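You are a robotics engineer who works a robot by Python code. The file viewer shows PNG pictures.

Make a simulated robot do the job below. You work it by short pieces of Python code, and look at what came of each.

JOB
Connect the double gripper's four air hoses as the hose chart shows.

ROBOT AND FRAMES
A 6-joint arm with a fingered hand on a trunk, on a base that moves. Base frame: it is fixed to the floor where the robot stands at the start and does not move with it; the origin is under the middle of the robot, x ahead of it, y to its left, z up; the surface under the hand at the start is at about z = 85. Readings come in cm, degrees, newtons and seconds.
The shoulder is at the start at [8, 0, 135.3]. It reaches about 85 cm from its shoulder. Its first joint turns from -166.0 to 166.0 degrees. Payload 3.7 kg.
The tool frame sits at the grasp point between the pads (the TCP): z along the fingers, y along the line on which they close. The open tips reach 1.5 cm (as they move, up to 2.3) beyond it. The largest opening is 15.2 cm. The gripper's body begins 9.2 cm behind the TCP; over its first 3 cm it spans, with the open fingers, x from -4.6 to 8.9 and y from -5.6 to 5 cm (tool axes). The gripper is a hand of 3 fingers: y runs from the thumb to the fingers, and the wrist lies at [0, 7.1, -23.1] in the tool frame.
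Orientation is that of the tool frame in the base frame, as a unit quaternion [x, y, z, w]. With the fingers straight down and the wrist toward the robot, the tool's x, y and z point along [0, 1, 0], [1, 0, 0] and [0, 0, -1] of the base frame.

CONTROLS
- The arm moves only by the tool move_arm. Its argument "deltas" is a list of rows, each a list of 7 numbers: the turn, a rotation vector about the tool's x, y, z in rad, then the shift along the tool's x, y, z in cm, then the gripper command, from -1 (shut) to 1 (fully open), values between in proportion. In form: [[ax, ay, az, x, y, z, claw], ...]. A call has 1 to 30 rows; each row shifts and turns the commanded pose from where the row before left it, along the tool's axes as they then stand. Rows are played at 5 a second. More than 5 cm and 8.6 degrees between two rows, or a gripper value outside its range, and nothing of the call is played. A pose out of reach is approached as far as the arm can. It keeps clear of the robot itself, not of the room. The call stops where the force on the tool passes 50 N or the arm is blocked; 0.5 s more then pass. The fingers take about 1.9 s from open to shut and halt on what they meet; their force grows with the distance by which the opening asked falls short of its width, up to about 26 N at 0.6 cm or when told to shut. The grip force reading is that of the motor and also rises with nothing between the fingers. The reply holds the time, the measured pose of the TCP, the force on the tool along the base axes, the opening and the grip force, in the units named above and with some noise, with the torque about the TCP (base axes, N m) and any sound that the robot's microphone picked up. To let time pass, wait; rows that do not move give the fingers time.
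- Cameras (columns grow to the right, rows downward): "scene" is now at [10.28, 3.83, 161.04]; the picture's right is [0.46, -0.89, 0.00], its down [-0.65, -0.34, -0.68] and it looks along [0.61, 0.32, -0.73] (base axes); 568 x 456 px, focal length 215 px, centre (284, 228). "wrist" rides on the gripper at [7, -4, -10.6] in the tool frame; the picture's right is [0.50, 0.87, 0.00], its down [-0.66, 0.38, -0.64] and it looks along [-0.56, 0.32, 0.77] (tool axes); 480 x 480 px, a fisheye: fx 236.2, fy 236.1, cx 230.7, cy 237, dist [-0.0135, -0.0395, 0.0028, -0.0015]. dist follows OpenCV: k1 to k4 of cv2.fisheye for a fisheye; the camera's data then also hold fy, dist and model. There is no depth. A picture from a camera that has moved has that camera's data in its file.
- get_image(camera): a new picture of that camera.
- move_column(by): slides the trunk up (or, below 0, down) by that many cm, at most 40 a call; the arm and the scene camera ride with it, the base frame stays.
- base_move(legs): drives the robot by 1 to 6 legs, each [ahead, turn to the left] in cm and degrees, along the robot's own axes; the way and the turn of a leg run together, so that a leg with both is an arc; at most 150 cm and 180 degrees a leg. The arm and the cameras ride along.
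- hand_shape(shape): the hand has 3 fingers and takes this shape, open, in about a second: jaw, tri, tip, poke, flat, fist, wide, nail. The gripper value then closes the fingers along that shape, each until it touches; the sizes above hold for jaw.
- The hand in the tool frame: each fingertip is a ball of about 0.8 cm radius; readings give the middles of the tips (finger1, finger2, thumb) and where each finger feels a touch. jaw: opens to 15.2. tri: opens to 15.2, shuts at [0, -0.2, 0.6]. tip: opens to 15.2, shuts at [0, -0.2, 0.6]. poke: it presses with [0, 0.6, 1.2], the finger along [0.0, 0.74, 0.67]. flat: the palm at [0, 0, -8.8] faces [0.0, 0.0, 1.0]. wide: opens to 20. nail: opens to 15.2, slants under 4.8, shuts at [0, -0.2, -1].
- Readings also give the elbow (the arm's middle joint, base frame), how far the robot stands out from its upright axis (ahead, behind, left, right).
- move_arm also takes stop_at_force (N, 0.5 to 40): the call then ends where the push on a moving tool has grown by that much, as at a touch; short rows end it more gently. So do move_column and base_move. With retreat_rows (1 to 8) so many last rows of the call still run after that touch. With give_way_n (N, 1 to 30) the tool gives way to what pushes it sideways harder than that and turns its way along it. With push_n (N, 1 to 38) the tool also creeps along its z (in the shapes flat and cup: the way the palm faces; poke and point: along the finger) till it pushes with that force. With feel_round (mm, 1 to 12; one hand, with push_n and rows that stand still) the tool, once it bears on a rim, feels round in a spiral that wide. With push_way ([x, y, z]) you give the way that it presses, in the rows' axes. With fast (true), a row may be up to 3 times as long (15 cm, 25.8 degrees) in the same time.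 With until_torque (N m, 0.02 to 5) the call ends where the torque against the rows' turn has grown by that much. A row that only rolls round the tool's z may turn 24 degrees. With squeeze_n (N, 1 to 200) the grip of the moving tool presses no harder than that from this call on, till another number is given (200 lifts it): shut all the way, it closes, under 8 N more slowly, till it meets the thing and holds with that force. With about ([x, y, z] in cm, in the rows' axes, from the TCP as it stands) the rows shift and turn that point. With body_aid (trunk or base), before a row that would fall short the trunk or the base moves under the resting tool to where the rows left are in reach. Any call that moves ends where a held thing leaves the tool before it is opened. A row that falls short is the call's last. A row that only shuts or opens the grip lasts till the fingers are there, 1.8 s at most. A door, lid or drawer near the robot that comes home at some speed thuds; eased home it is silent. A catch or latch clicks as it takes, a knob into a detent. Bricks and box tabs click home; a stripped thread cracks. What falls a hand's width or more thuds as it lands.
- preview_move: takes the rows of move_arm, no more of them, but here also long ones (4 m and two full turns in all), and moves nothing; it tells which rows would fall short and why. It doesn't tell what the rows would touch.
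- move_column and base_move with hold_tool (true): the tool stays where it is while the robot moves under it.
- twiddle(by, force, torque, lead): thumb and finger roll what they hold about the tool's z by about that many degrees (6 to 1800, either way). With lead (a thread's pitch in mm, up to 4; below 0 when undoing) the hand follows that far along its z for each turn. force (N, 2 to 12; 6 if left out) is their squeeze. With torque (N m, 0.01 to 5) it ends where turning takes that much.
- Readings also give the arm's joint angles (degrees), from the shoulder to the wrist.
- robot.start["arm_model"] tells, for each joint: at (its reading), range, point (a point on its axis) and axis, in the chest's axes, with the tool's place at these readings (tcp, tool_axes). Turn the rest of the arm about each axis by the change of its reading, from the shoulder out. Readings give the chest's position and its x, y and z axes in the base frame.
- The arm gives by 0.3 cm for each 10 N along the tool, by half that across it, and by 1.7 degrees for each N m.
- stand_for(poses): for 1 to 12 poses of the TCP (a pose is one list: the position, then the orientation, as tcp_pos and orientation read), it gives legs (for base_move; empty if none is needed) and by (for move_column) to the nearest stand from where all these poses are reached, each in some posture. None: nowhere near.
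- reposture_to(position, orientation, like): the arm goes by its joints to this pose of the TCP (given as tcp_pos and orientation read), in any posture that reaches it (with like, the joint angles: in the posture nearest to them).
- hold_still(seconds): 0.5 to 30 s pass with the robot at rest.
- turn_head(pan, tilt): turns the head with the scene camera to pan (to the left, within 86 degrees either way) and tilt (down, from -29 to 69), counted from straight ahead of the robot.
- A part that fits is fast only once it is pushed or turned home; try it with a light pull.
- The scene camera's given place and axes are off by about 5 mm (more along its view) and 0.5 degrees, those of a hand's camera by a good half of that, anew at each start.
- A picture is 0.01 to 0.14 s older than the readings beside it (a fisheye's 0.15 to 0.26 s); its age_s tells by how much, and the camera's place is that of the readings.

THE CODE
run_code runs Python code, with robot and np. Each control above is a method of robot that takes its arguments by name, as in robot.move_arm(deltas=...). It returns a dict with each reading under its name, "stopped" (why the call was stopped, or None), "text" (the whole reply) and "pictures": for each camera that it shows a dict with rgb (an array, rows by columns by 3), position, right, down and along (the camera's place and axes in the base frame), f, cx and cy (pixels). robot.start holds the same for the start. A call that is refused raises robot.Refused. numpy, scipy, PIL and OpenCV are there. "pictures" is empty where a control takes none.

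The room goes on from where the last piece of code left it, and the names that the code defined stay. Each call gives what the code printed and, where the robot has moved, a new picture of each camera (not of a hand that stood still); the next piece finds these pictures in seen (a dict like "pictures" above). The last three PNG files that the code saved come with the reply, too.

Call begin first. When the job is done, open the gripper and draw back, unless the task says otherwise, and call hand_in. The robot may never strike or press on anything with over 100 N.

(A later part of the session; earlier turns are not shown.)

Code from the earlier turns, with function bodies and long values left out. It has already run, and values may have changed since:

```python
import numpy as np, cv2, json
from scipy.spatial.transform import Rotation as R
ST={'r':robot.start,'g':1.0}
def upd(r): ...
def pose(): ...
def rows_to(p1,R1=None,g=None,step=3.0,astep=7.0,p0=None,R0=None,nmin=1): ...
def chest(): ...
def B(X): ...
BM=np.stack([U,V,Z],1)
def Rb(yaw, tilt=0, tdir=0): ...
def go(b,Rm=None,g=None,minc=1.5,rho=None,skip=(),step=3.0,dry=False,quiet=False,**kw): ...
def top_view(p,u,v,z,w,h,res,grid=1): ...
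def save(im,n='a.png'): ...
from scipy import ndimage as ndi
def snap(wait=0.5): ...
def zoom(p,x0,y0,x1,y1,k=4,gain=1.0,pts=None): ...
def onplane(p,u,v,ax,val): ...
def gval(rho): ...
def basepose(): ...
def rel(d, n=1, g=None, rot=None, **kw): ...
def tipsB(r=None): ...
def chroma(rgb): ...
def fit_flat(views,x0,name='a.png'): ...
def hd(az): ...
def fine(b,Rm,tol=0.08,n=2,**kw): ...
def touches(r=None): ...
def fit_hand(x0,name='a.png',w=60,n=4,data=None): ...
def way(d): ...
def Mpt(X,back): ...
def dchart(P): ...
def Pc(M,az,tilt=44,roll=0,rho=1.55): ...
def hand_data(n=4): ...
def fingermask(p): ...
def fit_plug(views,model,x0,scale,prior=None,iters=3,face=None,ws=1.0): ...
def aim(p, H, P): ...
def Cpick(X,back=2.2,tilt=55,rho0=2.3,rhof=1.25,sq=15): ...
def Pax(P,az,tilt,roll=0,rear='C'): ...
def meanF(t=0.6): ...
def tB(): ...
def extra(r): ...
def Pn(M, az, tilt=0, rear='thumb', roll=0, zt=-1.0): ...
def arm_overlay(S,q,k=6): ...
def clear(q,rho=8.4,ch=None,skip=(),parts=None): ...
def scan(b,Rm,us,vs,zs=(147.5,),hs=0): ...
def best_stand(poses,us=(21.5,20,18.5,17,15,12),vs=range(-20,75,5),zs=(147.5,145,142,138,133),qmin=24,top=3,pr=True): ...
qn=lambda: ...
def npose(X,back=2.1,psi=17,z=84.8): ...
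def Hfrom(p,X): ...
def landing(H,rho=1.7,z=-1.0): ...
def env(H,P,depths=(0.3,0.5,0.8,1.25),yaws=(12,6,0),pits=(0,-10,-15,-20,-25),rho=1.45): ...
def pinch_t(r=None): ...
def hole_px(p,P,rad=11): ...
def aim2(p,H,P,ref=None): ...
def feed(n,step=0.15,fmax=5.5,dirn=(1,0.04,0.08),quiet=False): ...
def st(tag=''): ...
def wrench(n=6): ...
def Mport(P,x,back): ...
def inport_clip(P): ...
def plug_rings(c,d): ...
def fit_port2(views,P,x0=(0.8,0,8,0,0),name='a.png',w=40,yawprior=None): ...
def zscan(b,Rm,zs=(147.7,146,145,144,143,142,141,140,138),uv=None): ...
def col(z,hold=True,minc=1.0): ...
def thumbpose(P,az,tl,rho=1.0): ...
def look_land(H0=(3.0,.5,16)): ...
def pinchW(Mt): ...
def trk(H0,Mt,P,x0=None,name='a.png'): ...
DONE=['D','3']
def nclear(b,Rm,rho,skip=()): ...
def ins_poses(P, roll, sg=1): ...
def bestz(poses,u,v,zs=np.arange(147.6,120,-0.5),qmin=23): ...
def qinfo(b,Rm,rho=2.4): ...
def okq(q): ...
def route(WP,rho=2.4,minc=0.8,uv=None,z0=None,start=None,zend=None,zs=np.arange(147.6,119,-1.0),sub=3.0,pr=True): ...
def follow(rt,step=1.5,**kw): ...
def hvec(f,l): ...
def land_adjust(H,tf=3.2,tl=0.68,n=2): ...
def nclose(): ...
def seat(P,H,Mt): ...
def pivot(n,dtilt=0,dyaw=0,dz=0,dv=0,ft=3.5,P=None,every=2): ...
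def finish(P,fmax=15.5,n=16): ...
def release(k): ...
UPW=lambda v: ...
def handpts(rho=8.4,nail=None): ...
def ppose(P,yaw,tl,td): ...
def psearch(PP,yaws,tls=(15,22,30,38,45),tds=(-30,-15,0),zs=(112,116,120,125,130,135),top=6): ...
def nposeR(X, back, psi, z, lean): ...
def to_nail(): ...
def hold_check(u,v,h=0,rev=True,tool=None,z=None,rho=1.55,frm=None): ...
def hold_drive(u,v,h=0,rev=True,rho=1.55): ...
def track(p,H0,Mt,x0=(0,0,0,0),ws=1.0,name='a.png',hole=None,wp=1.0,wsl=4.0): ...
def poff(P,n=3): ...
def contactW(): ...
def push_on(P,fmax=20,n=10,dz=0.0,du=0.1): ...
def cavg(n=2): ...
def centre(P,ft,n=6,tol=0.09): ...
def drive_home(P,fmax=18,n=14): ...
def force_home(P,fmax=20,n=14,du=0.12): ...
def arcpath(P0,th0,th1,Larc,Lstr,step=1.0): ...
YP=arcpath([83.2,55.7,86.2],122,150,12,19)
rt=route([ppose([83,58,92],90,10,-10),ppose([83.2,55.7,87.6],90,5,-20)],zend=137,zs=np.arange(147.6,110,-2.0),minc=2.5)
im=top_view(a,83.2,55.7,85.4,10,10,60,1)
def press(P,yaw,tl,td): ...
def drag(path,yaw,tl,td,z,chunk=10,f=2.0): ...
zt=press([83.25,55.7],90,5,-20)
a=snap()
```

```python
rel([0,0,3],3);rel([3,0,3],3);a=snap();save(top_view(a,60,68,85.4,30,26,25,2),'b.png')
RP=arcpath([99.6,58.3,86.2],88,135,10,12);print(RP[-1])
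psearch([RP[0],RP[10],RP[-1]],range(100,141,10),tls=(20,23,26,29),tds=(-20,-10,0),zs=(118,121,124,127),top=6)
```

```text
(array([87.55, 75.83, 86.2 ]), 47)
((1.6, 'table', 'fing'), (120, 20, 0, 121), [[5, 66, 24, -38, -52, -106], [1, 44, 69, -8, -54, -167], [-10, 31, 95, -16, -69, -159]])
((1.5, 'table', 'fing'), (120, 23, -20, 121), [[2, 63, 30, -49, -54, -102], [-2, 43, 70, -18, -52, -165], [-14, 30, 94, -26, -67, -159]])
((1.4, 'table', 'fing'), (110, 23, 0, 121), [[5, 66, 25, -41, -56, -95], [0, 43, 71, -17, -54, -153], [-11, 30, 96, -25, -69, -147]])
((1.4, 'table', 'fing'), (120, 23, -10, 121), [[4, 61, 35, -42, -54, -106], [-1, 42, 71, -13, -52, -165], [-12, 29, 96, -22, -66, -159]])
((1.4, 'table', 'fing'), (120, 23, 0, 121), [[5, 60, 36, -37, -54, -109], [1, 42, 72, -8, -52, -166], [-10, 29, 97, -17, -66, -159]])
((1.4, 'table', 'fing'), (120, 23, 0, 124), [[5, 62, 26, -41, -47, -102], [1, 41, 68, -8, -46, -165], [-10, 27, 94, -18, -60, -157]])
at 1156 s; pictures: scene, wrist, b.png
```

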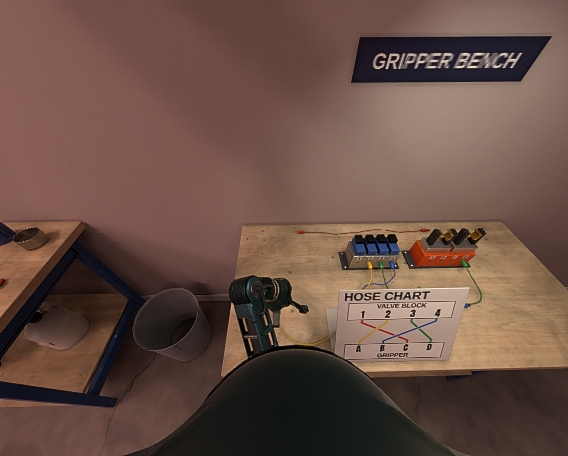

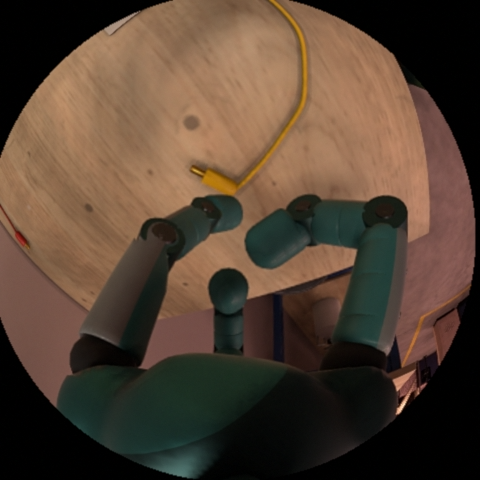

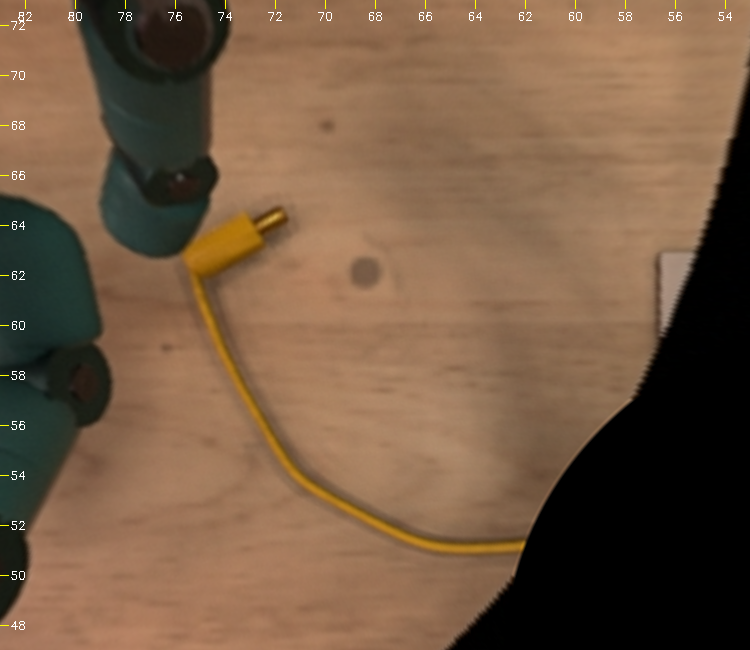

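```python
Yg=np.array([63.9,72.6,-62.])
rt=route([ppose([80,70,93],110,12,0),ppose([96,60,92],112,23,0),ppose([99.6,58.3,88.0],112,23,0)],zend=120,zs=np.arange(147.6,110,-2.0),minc=2.5);follow(rt,step=2)
a=snap();print(tipsB(),clear(qn(),2)[:3])
im=top_view(a,99.6,58.3,85.45,12,10,60,1);cv2.circle(im,(360,300),4,(0,255,255),-1);save(im,'b.png')
```

```text
route ok; trunk [(8, 120.0)] min arm room 6.3 hand room (6.31, 'valve') (9, None)
column 119.97 clear 6.6 None [82.19 68.34 93.22] [-6.1, 42.6, 0.0, 98.0, -41.9, -108.9, -126.5]
at [99.43 58.37 88.59] [5.0, 64.6, 0.0, 34.1, -37.5, -61.2, -103.0] chest 119.98 [None, None, None]
[[96.37 58.61 90.87]
 [99.21 59.99 92.23]
 [99.6  58.39 87.99]] [(2.3, 'table', 'tip'), (3.9, 'wall', 'fing'), (6.2, 'chart', 'upper')]
at 1166 s; pictures: scene, wrist, b.png
```

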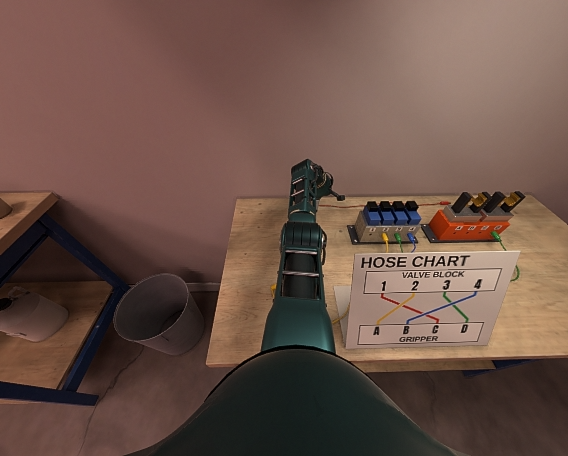

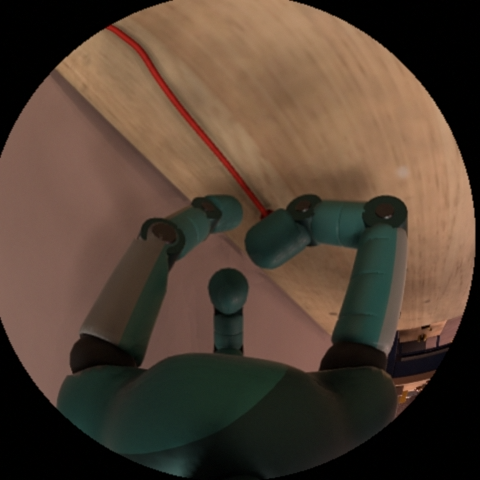

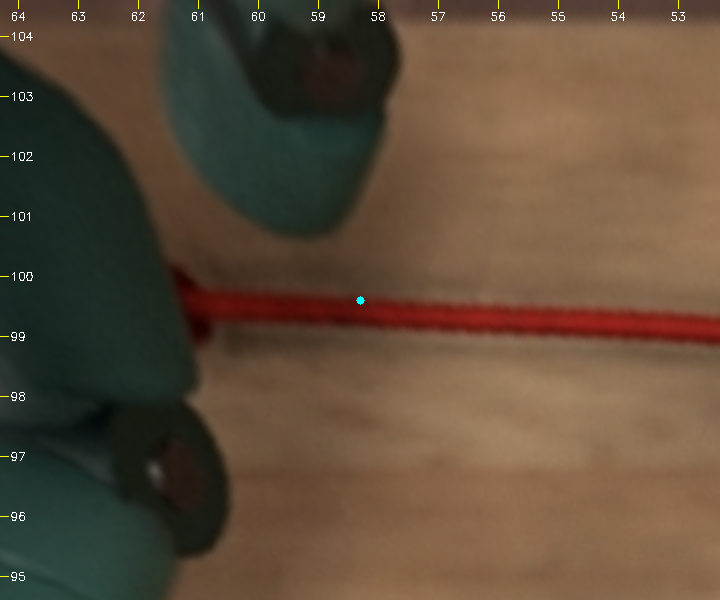

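```python
def contact_off():
    o=[]
    for i in range(3):
        upd(robot.hold_still(seconds=0.5));t=touches()[2]
        if t is not None: o.append(B(pose()[1].apply(t-np.array(ST['r']['fingertips'][2]))))
    return np.round(np.mean(o,0),2) if o else None
go(*ppose([99.3,62.3,88.2],112,23,0),minc=0.3,step=0.8);fine(*ppose([99.3,62.3,87.8],112,23,0));a=snap()
im=top_view(a,99.3,62.3,85.7,12,10,60,1);cv2.circle(im,(360,300),4,(0,255,255),-1);save(im,'b.png')
rel([0,0,-1.0],10,stop_at_force=1.5);st();print(np.round(tipsB()[2],2),contact_off())
```

```text
clear ('table', (2.2, 'tip', 0)) q [   1.   61.    0.   41.  -39.  -66. -102.]
at [99.02 62.09 88.75] F [0.65 0.27 0.2 ] open 0.0
 F [0.3 0.2 0.2] tcp [98.93 62.24 88.15] g 0.0 [None, None, None] [0.05 0.   0.6 ] []
[99.12 62.22 87.58] None
at 1174 s; pictures: scene, wrist, b.png
```

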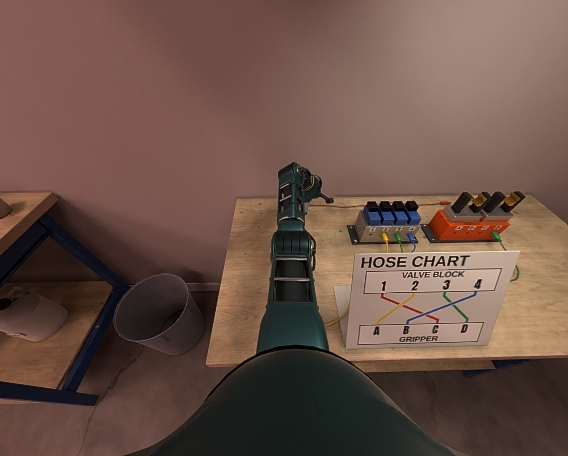

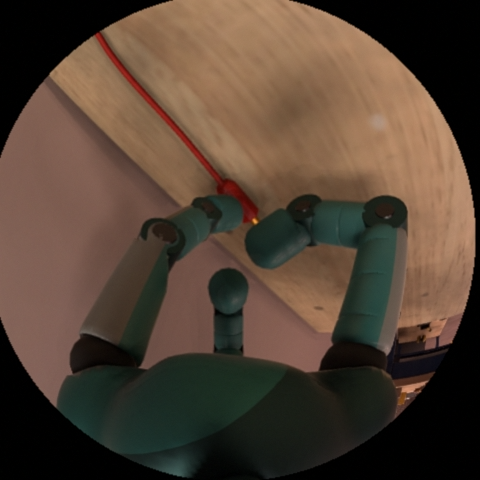

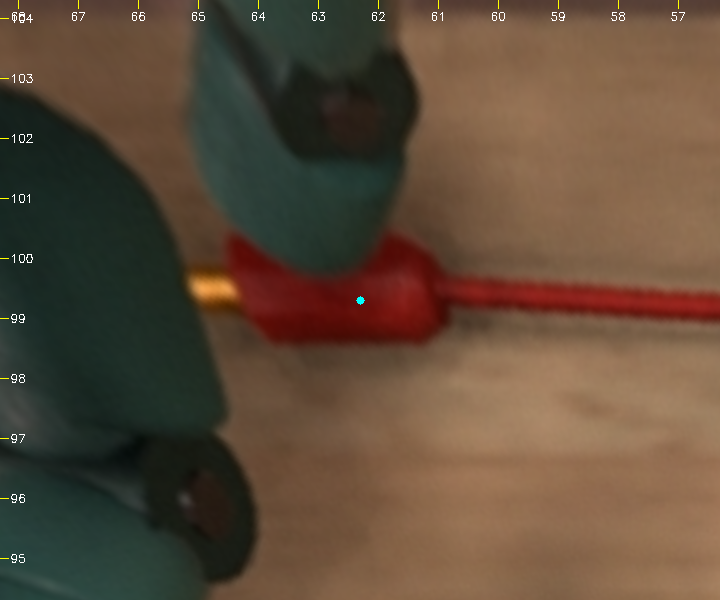

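```python
rel([0.36,0.1,0],2);st()
for i in range(8):
    rel([0,0,-0.12],1);F=st(str(i))
    if F[2]>1.0: break
co=contact_off();tp=tipsB()[2];print(np.round(tp,2),co)
def drag2(path,yaw,tl,td,chunk=4,f=2.0):
    for k in range(1,len(path),chunk):
        rows=[];p0,R0=pose();zt=tipsB()[2][2]
        for P,dy in path[k:k+chunk]:
            b,Rm=ppose([P[0],P[1],zt],yaw+dy,tl,td);p1,R1=BM@b,R.from_matrix(Rm)
            rows+=rows_to(p1,R1,None,0.55,6.0,p0=p0,R0=R0);p0,R0=p1,R1
        r=upd(robot.move_arm(deltas=rows[:30],push_n=f,push_way=way([0,0,-1])));e=extra(r);co=contact_off();tp=tipsB()[2]
        print('tip',np.round(tp,2),'contact',co,'F',np.round(B(np.array(ST['r']['force'])),1),e)
        if r['stopped'] or co is None or tp[2]<86.7 or 'out of reach' in r['text']: print('end of drag');return False
    return True
if co is not None and abs(co[0])<0.25:
    RP=arcpath([tp[0],tp[1],87.2],90,135,9,11);ok=drag2(RP,112,23,0);a=snap()
```

```text
F [-0.2  0.5  0.6] tcp [99.22 62.42 88.1 ] g 0.1 [None, None, [0.4, 0.1, 1.6]] [ 0.01 -0.07  0.48] []
0 F [-0.5 -0.2  3.3] tcp [99.19 62.4  88.1 ] g 0.1 [None, None, [0.4, 0.2, 1.5]] [ 0.01 -0.07  0.48] []
[99.45 62.44 87.58] [ 0.03 -0.07 -1.15]
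tip [98.91 66.23 87.09] contact None F [ 0.3 -0.2  0.5] []
end of drag
at 1182 s; pictures: scene, wrist
```

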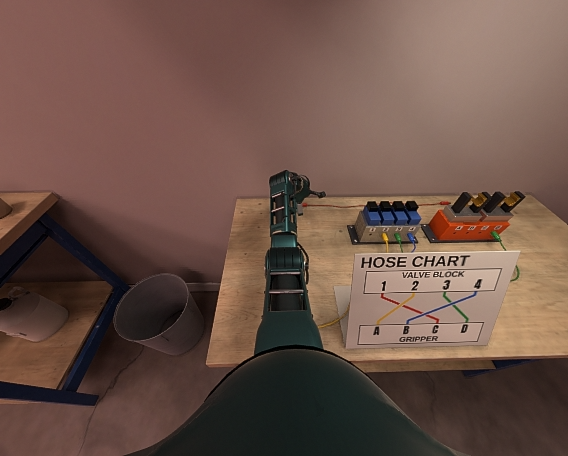

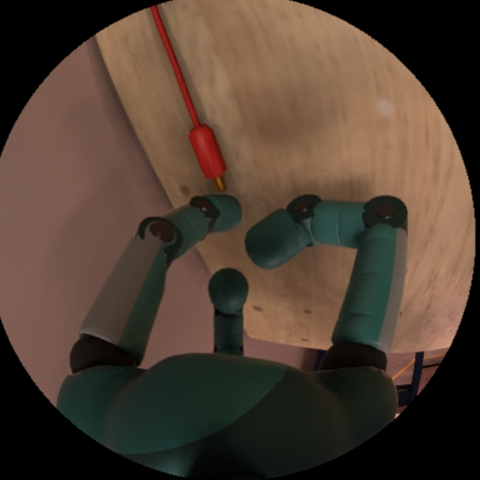

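```python
X=fit_flat([a],[99.5,64.1,90])
Pp=Mpt(X,5.2)+0.06*hd(X[2]+90);print(Pp)
rel([0,0,1.5],2);go(*ppose([Pp[0],Pp[1],88.4],112,23,0),minc=0.3,step=1.0);go(*ppose([Pp[0],Pp[1],87.2],112,23,0),minc=0.3,step=0.6);fine(*ppose([Pp[0],Pp[1],87.2],112,23,0))
for i in range(12):
    rel([0,0,-0.13],1);F=meanF(0.5)
    if F[2]>1.0: break
st();tp=tipsB()[2];print(np.round(tp,2))
if touches()[2] is None and F[2]>1.0:
    RP=arcpath([tp[0],tp[1],86.4],88,135,10,12);ok=drag(RP,112,23,0,tp[2],chunk=5);a=snap()
```

```text
shoulder u,v, az [99.56 64.   89.71]
[99.47 58.8   0.  ]
clear ('table', (2.6, 'tip', 10)) q [   5.   63.    0.   38.  -37.  -63. -104.]
at [99.39 58.81 88.84] F [-0.12 -0.28 -0.3 ] open 0.0
clear ('table', (1.4, 'tip', 11)) q [   5.   63.    0.   36.  -38.  -61. -102.]
at [99.14 58.69 87.91] F [-0.13 -0.81 -0.2 ] open 0.0
 F [ 0.4 -0.3  2.5] tcp [99.27 58.85 86.93] g 0.0 [None, None, None] [-0.03  0.01  0.59] []
[99.52 58.87 86.4 ]
[] F [ 0.5 -1.8  3.3] tcp [98.45 63.7  86.89] g 0.1 [None, None, None] [ 0.   -0.03  0.62] []
   tip [98.71 63.68 86.33]
[] F [ 1.4 -1.2  3.5] tcp [95.71 68.   86.83] g 0.0 [None, None, None] [-0.03 -0.07  0.7 ] []
   tip [96.05 68.   86.22]
[] F [ 0.7 -1.4  3. ] tcp [92.08 71.38 86.88] g 0.0 [None, None, None] [-0.03 -0.07  0.7 ] []
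   tip [92.42 71.39 86.26]
[] F [-0.4  0.7  1.3] tcp [88.54 74.91 86.86] g 0.1 [None, None, None] [0.   0.07 0.63] []
   tip [88.72 74.94 86.25]
[] F [ 1.2 -0.9  2.9] tcp [87.44 76.55 86.72] g 0.1 [None, None, None] [-0.01 -0.02  0.7 ] []
   tip [87.73 76.55 86.09]
at 1210 s; pictures: scene, wrist, a.png
```

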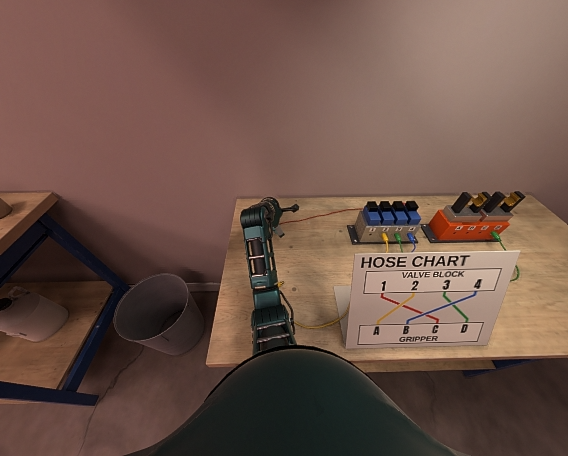

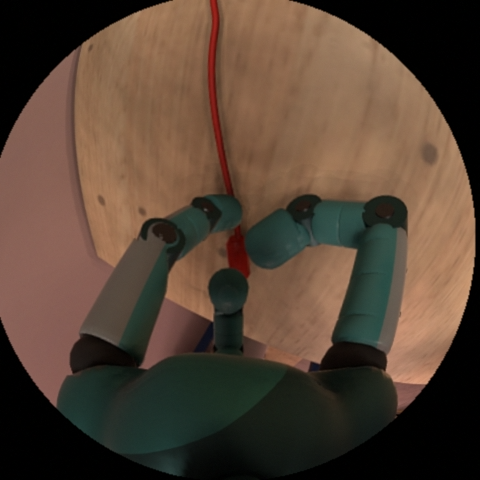

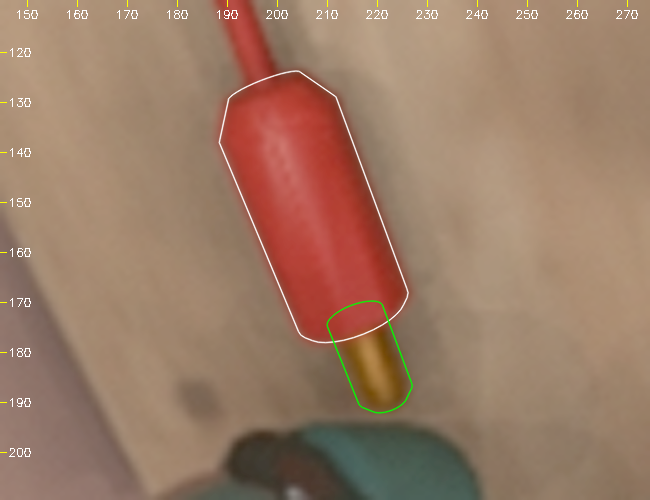

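```python
s1=onplane(a,236,237,2,85.7);s2=onplane(a,240,275,2,85.7);print(s1,s2)
rel([0,0,3],3);rel([0,0,3],2)
rt=route([([84,79,95],Rb(140,5,0))],zend=126,zs=np.arange(147.6,110,-2.0),minc=2.5);follow(rt,step=2)
to_nail();a0=snap()
def find_plug(p,color,near,rad=7):
    # rough plug pose from a top view: thick blob of that colour, heading away from its hose
    res=12;im=top_view(p,near[0],near[1],85.7,2*rad,2*rad,res,0);C=chroma(im)
    m={'red':(C[...,0]>0.9),'yellow':(C[...,1]<-0.9)&(C[...,0]<0.7),'blue':(C[...,1]>0.3)&(C[...,0]<-0.1)}[color]
    th=ndi.binary_opening(m,structure=cv2.getStructuringElement(cv2.MORPH_ELLIPSE,(11,11)));lab,k=ndi.label(th)
    if k==0: return None
    th=lab==(1+np.argmax(ndi.sum(th,lab,range(1,k+1))));yy,xx=np.nonzero(th);n=im.shape[0]
    UV=np.stack([near[0]-(yy-n/2)/res,near[1]-(xx-n/2)/res],1);c=UV.mean(0);d=np.linalg.svd(UV-c,full_matrices=False)[2][0]
    ho=m&~ndi.binary_dilation(th,iterations=4);y2,x2=np.nonzero(ho);Q=np.stack([near[0]-(y2-n/2)/res,near[1]-(x2-n/2)/res],1);Q=Q[(np.linalg.norm(Q-c,axis=1)<4.5)&(np.linalg.norm(Q-c,axis=1)>3.0)]
    if len(Q) and ((Q-c)@d).mean()>0: d=-d
    return np.array([*(c+1.5*d),np.degrees(np.arctan2(d[1],d[0]))])
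X0=find_plug(a0,'red',[85.5,79]);print(X0)
save(top_view(a0,85,77,85.7,20,20,30,2),'b.png')
```

```text
[87.04 78.3  85.7 ] [86.08 81.54 85.7 ]
route ok; trunk [(3, 126.0)] min arm room 3.8 hand room (22.58, 'vblack') (9, None)
column 125.81 clear 10.0 None [83.93 79.05 94.9 ] [-16.1, 43.6, 0.0, 86.0, -33.2, -97.2, -138.1]
at [83.93 79.05 94.9 ] [-16.1, 43.6, 0.0, 86.0, -33.2, -97.2, -138.1] chest 125.81 [None, None, None]
[ 85.87  81.34 106.85]
at 1220 s; pictures: scene, wrist, b.png
```

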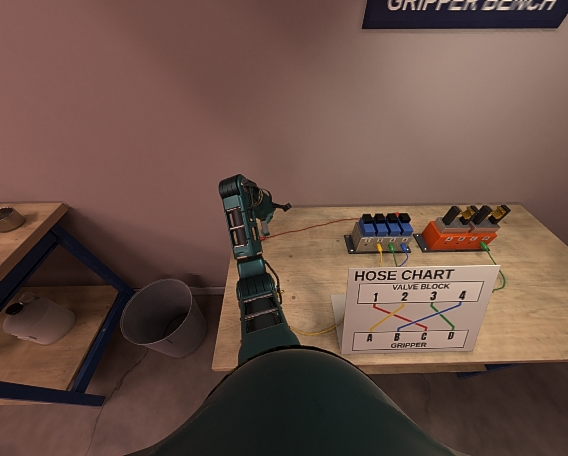

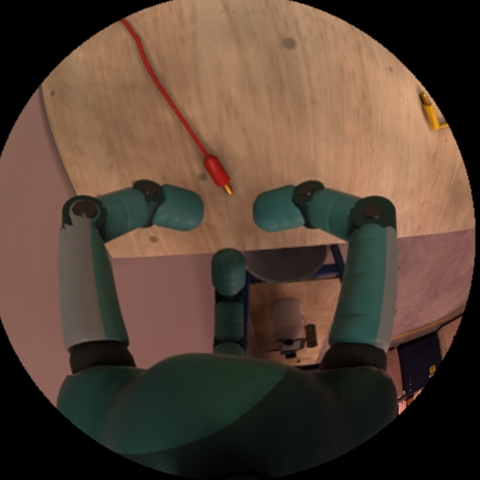

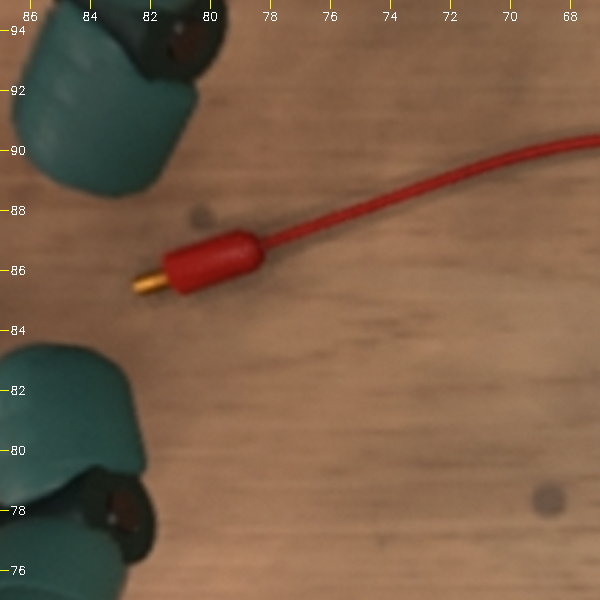

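```python
def nland(X,psi,views=(),tf=3.12):
    sg=np.sign(psi);T,Rm=npose(X,2.45,psi)
    go(T+[0,0,4.5],Rm,minc=0.8,rho=2.35,step=1.5);go(T+[0,0,1.8],Rm,minc=0.5,rho=2.35,step=1.0);a1=snap();X=fit_flat(list(views)+[a1],X,name='b.png')
    T,Rm=npose(X,2.45,psi);fine(T+[0,0,0.6],Rm);st()
    for k in range(3):
        r=rel([0,0,-0.8],8,stop_at_force=2)
        if B(pose()[0])[2]<85.0: break
    st();print(chest()[0][2],ST['r']['joint angles'])
    H=look_land((tf,.66*sg,psi));return land_adjust(H,tf,0.64*sg)
def nlift(sg):
    nclose();rel([0,0,1.5],3);st()
    H=fit_hand([3.2,0.6*sg,0.84,15*sg,0]);print(np.array(landing(H,1.6)).tolist());return H
X=fit_flat([a0],X0,name='b.png')
H=nland(X,-16,[a0])
if abs(H[0]-3.12)<0.13 and B(pose()[0])[2]<85.0: H=nlift(-1);Mt=pinch_t()
```

```text
shoulder u,v, az [ 85.85  81.23 108.66]
clear ('table', (4.5, 'tip', 11)) q [ -15.   52.    0.   57.  -37.  -91. -118.]
at [87.   78.35 89.28] F [-1.01 -0.33  0.7 ] open 3.04
clear ('table', (1.8, 'tip', 11)) q [ -15.   51.    0.   53.  -37.  -87. -115.]
at [87.27 78.2  86.55] F [-0.61  0.36 -0.6 ] open 3.04
shoulder u,v, az [ 85.82  81.29 108.81]
 F [ 0.3  0.3 -0.1] tcp [87.17 78.43 85.39] g 0.2 [None, None, None] [ 0.02 -2.36 -1.03] []
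 F [-0.1 -0.3  0.8] tcp [87.27 78.34 84.84] g 0.1 [None, None, [-0.0, -2.4, -0.2]] [ 0.02 -2.36 -1.03] []
125.8 [-14.9, 50.6, 0.0, 49.5, -36.9, -84.5, -112.9]
[  3.21  -0.45   0.84 -15.39   0.  ] [[2.79, 1.23], [2.01, 1.62], [4.86, 0.89]]
 F [0.3 0.1 1.3] tcp [87.05 78.41 84.86] g 0.1 [None, None, [-0.0, -2.4, -0.2]] [-0.01 -2.4  -0.92] []
[  3.11  -0.68   0.84 -17.13   0.  ] [[2.79, 1.41], [1.92, 1.43], [4.79, 0.78]]
 F [ 0.2 -0.5  1. ] tcp [87.08 78.35 84.87] g 1.3 [[0.6, 1.1, -1.0], [-0.5, 1.1, -1.1], None] [-0.05 -1.24 -1.09] []
 F [ 0.5 -0.1  1. ] tcp [87.09 78.34 84.87] g 0.4 [[0.6, 1.1, -1.0], [-0.6, 1.1, -1.0], None] [-0.02 -1.38 -0.97] []
[[1.02, 0.64, -1.04], [-1.08, 0.59, -1.04], [-0.02, -1.38, -0.97]]
 F [0.4 0.4 0.1] tcp [86.9  78.27 86.16] g 0.0 [None, None, None] [ 0.   -1.57 -0.96] []
Traceback (most recent call last):
  File "code184", line 16, in <module>
    if abs(H[0]-3.12)<0.13 and B(pose()[0])[2]<85.0: H=nlift(-1);Mt=pinch_t()
                                                       ~~~~~^^^^
  File "code184", line 13, in nlift
    H=fit_hand([3.2,0.6*sg,0.84,15*sg,0]);print(np.array(landing(H,1.6)).tolist());return H
  File "code42", line 10, in fit_hand
    mid=Tt.mean(0)
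        ^^^^^^^
AttributeError: 'NoneType' object has no attribute 'mean'
at 1239 s; pictures: scene, wrist, b.png, a.png
```

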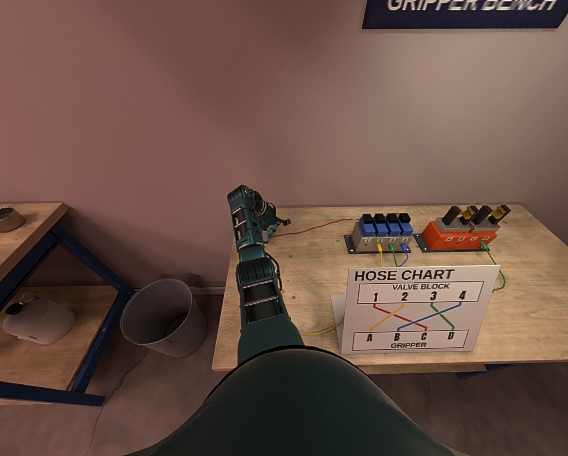

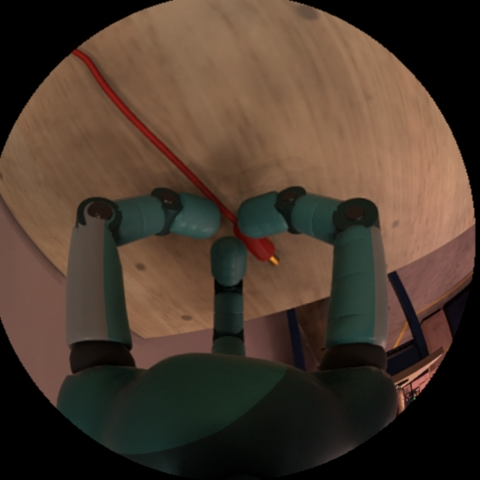

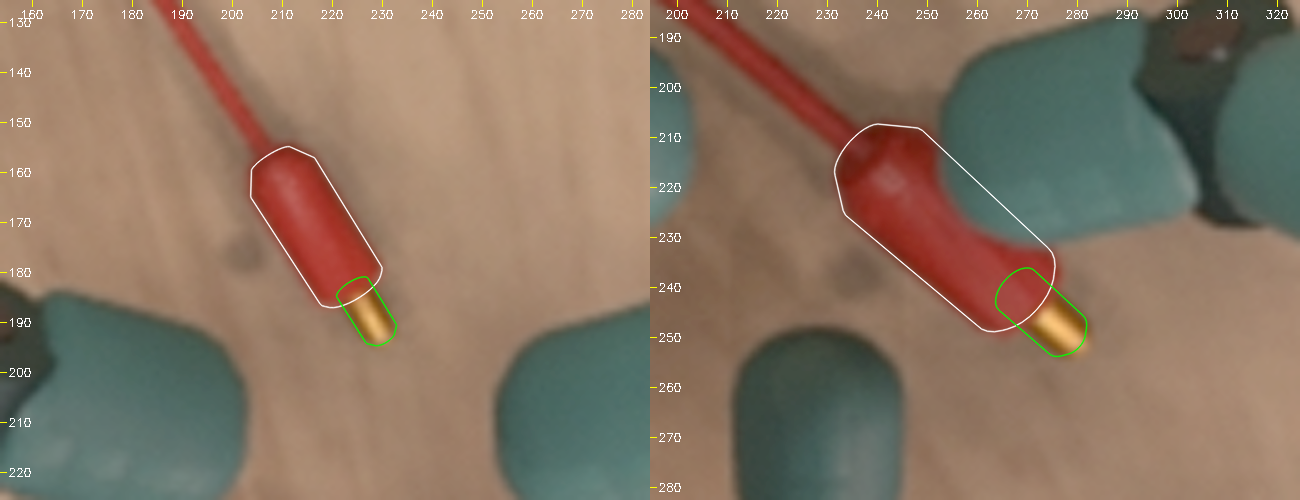

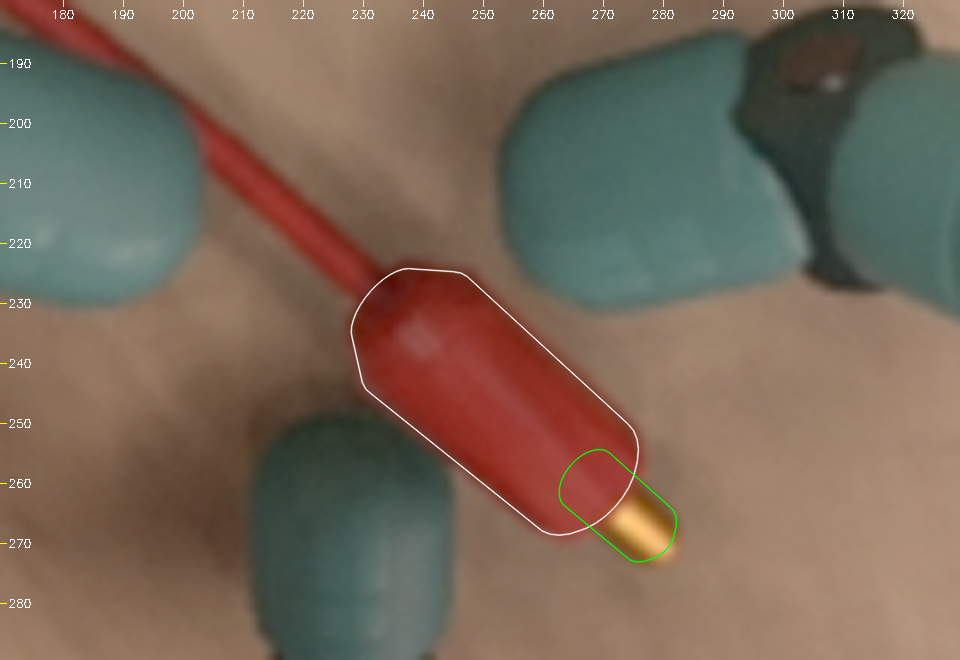

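```python
rel([0,0,0.4],2,g=gval(2.35),squeeze_n=200);rel([0,0,0],4);a0=snap()
X=fit_flat([a0],X+[*(0.5*hd(X[2]))[:2],0],name='b.png')
def nland2(X,psi,tf):
    sg=np.sign(psi);T,Rm=npose(X,tf-0.7,psi)
    go(T+[0,0,1.6],Rm,minc=0.5,rho=2.35,step=1.0);fine(T+[0,0,0.6],Rm)
    for k in range(3):
        r=rel([0,0,-0.8],8,stop_at_force=2)
        if B(pose()[0])[2]<85.0: break
    st();H=look_land((tf,.64*sg,psi));return land_adjust(H,tf,0.62*sg)
H=nland2(X,-16,3.0)
```

```text
shoulder u,v, az [ 85.9   81.99 104.56]
clear ('table', (1.6, 'tip', 7)) q [ -16.   52.    0.   50.  -38.  -89. -110.]
at [86.92 78.99 86.33] F [ 0.71 -0.63 -0.5 ] open 3.01
 F [0.  0.1 0.4] tcp [86.86 79.05 84.97] g 0.0 [None, None, None] [-0.02 -2.34 -0.97] []
[  2.9   -0.69   0.84 -17.89   0.  ] [[2.62, 1.44], [1.72, 1.38], [4.59, 0.77]]
 F [-0.2 -0.   0.7] tcp [86.92 79.02 84.89] g 0.0 [[2.1, 1.2, -0.1], None, None] [-0.01 -2.4  -1.  ] []
[  3.12  -0.67   0.84 -16.48   0.  ] [[2.79, 1.42], [1.95, 1.42], [4.81, 0.74]]
 F [0.1 0.1 0.7] tcp [86.78 79.17 85.  ] g 0.1 [None, None, None] [ 0.02 -2.43 -1.06] []
[  3.03  -0.66   0.84 -17.03   0.  ] [[2.71, 1.41], [1.84, 1.43], [4.71, 0.77]]
at 1254 s; pictures: scene, wrist, b.png, a.png
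```

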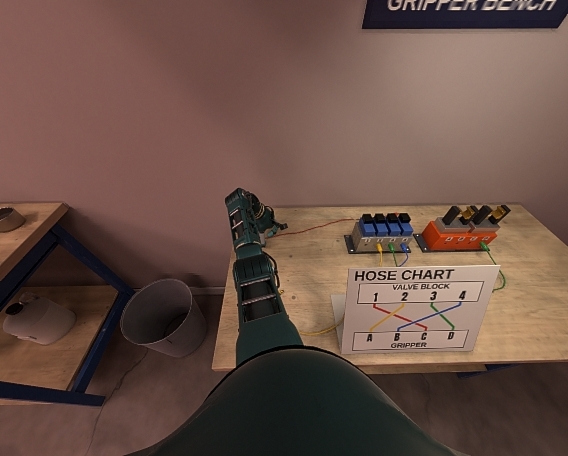

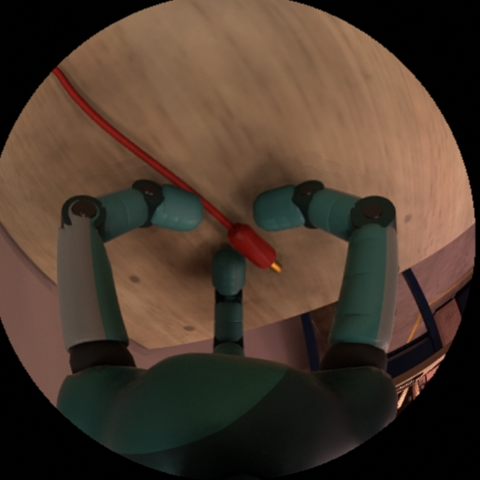

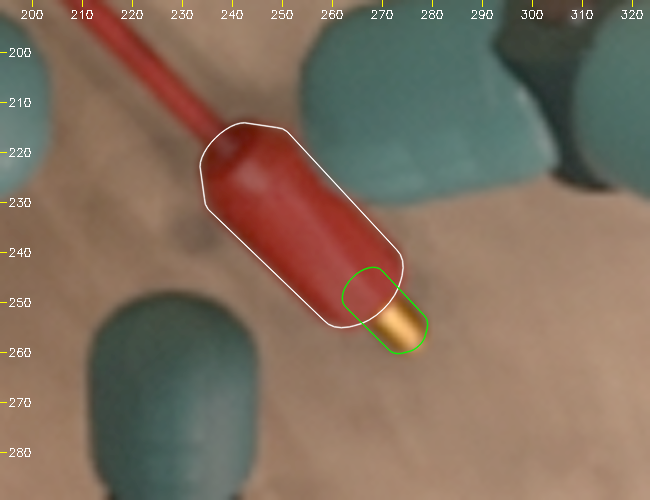

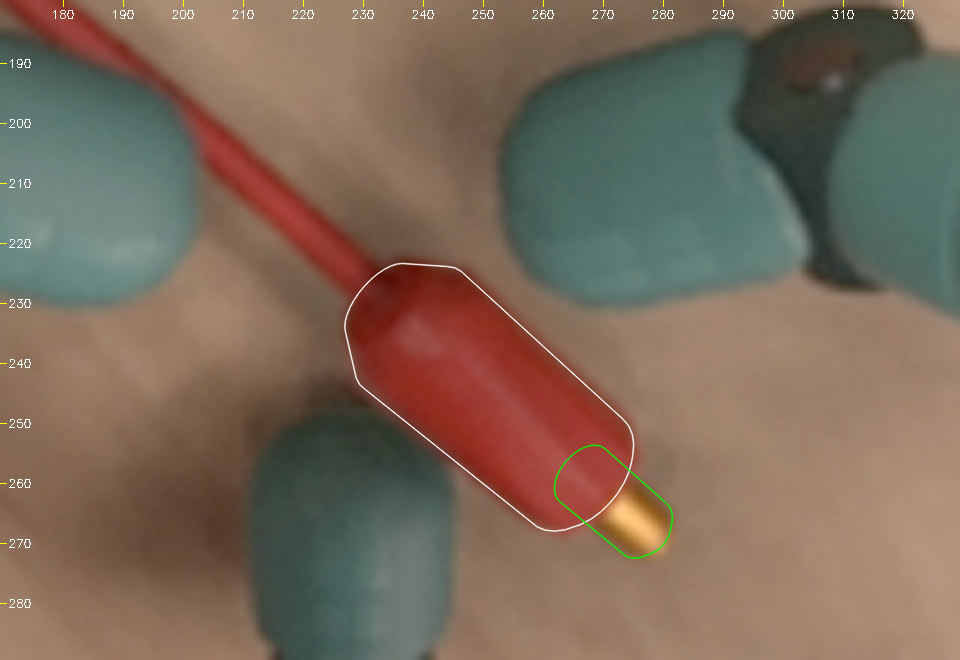

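```python
rel([0,0,0],5,g=gval(1.92),squeeze_n=4,push_n=1.5);st();print(ST['r']['fingertips']);H=look_land((3.05,-.66,-17))
if H[0]<3.22:
    rel([0,0,0],5,g=gval(1.48),squeeze_n=4,push_n=1.5);st();st();print(ST['r']['fingertips']);H=look_land((3.1,-.66,-17))
```

```text
F [0.7 0.2 2.6] tcp [86.94 79.1  84.85] g 0.1 [[1.8, 1.0, -0.2], [-1.7, 1.0, -0.2], None] [-0.03 -1.9  -0.97] []
[[1.67, 0.99, -1.06], [-1.7, 0.94, -1.03], [-0.03, -1.9, -0.97]]
[  3.15  -0.64   0.84 -18.09   0.  ] [[2.85, 1.3], [1.93, 1.51], [4.81, 0.91]]
 F [-0.2 -0.   0.2] tcp [86.93 79.08 84.77] g 4.1 [[0.8, 0.8, -1.0], [-0.8, 1.0, -1.1], None] [-0.03 -1.46 -1.08] []
 F [0.3 0.2 0.8] tcp [86.94 79.09 84.79] g 4.4 [[0.8, 0.9, -0.9], [-0.6, 1.0, -1.1], None] [ 0.04 -1.45 -1.16] []
[[1.35, 0.78, -0.94], [-1.36, 0.83, -1.05], [0.04, -1.45, -1.16]]
[  3.21  -0.77   0.84 -18.99   0.  ] [[2.96, 1.36], [2.0, 1.44], [4.89, 0.89]]
at 1259 s; pictures: scene, wrist, a.png
```

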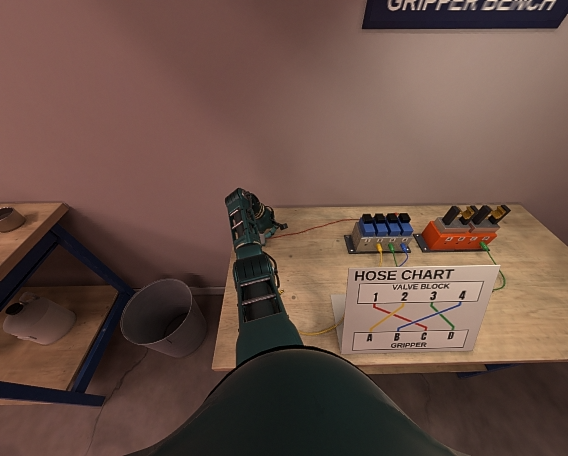

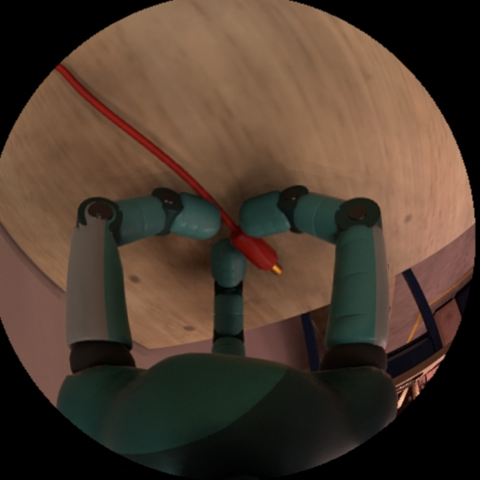

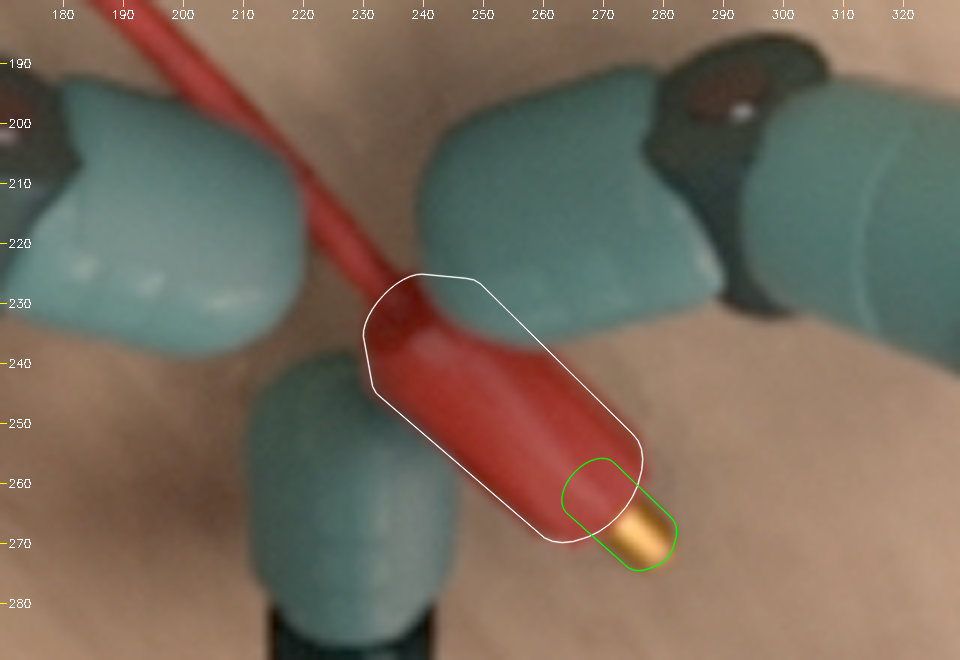

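```python
rel([0,0,1.5],3);st();H=fit_hand([3.2,-0.75,0.84,-19,0],name='b.png');Mt=pinch_t()
W1=[([84,82,90],Rb(110,6,0)),([76,84,96],Rb(55,30,0)),([66,87,105],Rb(12,56,15)),([65,89,115],Rb(12,68,15))]
rt=route(W1,rho=1.55,zend=147.4,zs=np.arange(147.4,110,-2.0),minc=2.5)
follow(rt,step=1.2);st();s1=robot.get_image(camera='scene')['pictures']['scene']
save(zoom(s1,200,220,440,380,4,1.3))
```

```text
F [-0.1 -0.1 -0.3] tcp [86.87 79.12 86.1 ] g 0.1 [[0.7, 0.9, -0.9], [-0.7, 1.0, -1.0], None] [ 0.   -1.45 -0.97] []
shoulder f,l,u, yaw, pitch [  3.18  -0.72   0.89 -18.87   1.1 ] | contacts behind shoulder [2.6  2.06] off axis [-0.01 -0.03  0.17] tip [ 4.37 -1.13  0.92] thumb None
route ok; trunk [(3, 147.4)] min arm room 8.9 hand room (25.4, 'vplate') (9, None)
column 147.32 clear 12.7 None [82.42 82.44 91.36] [-21.6, 44.9, 0.0, 26.6, -43.0, -75.0, -62.2]
at [ 64.97  89.   115.05] [-37.0, -3.4, 0.0, 142.0, -8.0, -111.7, 17.9] chest 147.3 [array([ 0.77,  0.87, -0.99]), array([-0.7 ,  0.99, -0.96]), None]
 F [ 0.3 -0.1 -0.2] tcp [ 64.99  88.98 115.04] g 0.2 [[0.7, 0.9, -1.0], [-0.7, 1.0, -1.0], None] [ 0.01 -1.58 -1.07] []
at 1277 s; pictures: scene, wrist, b.png, a.png
```

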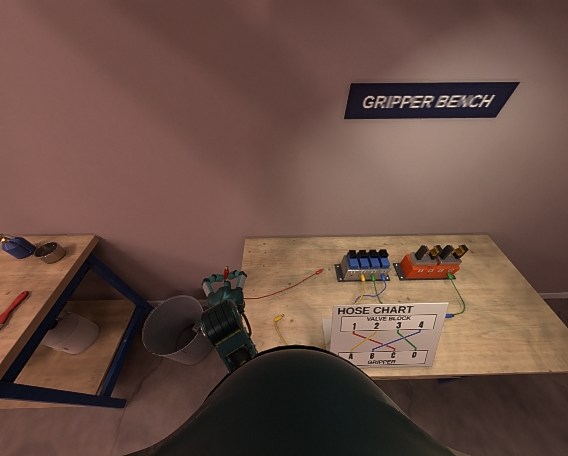

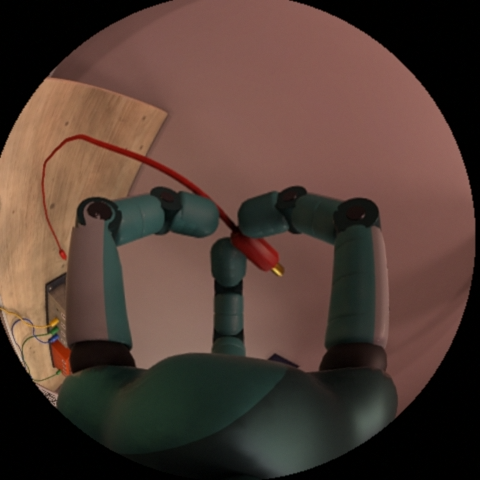

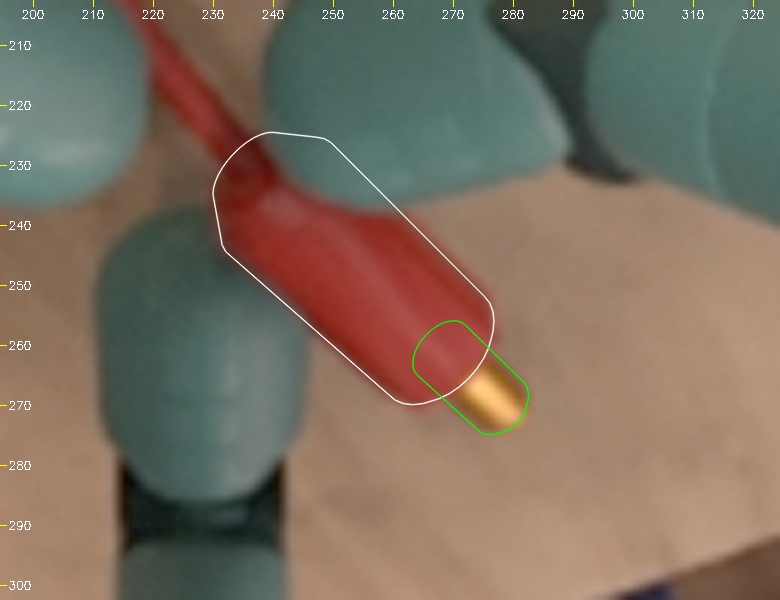

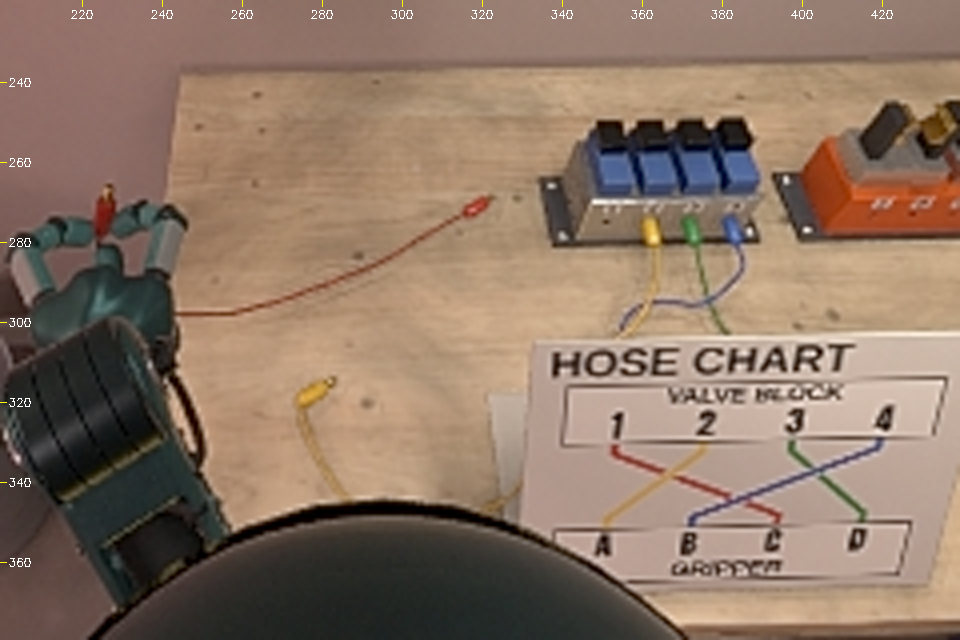

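```python
import inspect
st();print(basepose(),chest()[0],H,Mt,DONE)
rt=route([([72,85,108],Rb(5,60,10)),([77,72,100],Rb(0,45,0)),([74,60,94],Rb(5,28,0))],rho=1.55)
a=snap();save(a['rgb'] if False else zoom(a,0,0,480,480,2,1.3),'a.png')
s=robot.get_image(camera='scene')
print(s.keys())
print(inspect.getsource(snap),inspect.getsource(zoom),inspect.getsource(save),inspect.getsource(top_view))
```

```text
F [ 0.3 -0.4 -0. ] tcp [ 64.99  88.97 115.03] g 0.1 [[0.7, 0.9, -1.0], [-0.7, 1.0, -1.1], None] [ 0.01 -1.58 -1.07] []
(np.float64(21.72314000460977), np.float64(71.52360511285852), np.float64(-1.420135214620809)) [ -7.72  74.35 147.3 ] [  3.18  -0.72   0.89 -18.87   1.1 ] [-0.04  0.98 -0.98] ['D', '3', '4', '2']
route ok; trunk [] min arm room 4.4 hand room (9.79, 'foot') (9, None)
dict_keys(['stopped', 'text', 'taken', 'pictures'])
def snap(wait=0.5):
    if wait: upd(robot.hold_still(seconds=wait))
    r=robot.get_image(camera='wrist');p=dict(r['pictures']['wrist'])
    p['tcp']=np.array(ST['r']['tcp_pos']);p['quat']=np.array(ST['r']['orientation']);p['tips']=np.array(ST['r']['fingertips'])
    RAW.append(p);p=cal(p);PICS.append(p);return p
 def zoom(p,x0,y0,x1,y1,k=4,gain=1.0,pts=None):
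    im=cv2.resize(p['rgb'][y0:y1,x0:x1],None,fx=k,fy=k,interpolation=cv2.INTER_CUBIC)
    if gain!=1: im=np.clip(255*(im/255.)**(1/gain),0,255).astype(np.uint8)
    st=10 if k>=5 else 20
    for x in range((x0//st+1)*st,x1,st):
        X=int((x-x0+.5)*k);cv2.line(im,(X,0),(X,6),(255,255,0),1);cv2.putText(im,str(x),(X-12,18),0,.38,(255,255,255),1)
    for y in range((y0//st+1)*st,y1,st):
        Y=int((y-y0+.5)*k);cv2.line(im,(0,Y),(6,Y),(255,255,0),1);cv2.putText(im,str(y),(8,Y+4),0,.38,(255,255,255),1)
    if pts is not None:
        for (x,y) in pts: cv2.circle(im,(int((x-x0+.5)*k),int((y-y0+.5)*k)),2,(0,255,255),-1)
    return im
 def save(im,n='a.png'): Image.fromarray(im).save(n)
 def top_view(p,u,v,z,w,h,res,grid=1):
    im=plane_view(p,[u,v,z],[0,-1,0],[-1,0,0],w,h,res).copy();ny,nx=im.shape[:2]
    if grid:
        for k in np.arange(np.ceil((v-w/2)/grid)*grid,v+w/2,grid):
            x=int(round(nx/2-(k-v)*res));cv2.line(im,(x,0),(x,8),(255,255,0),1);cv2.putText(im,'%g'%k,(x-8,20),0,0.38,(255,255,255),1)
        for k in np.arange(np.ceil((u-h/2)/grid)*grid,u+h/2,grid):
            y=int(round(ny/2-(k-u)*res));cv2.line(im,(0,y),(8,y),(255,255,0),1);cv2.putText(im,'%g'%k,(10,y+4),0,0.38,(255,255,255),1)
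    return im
at 1278 s; pictures: scene, wrist, a.png
```

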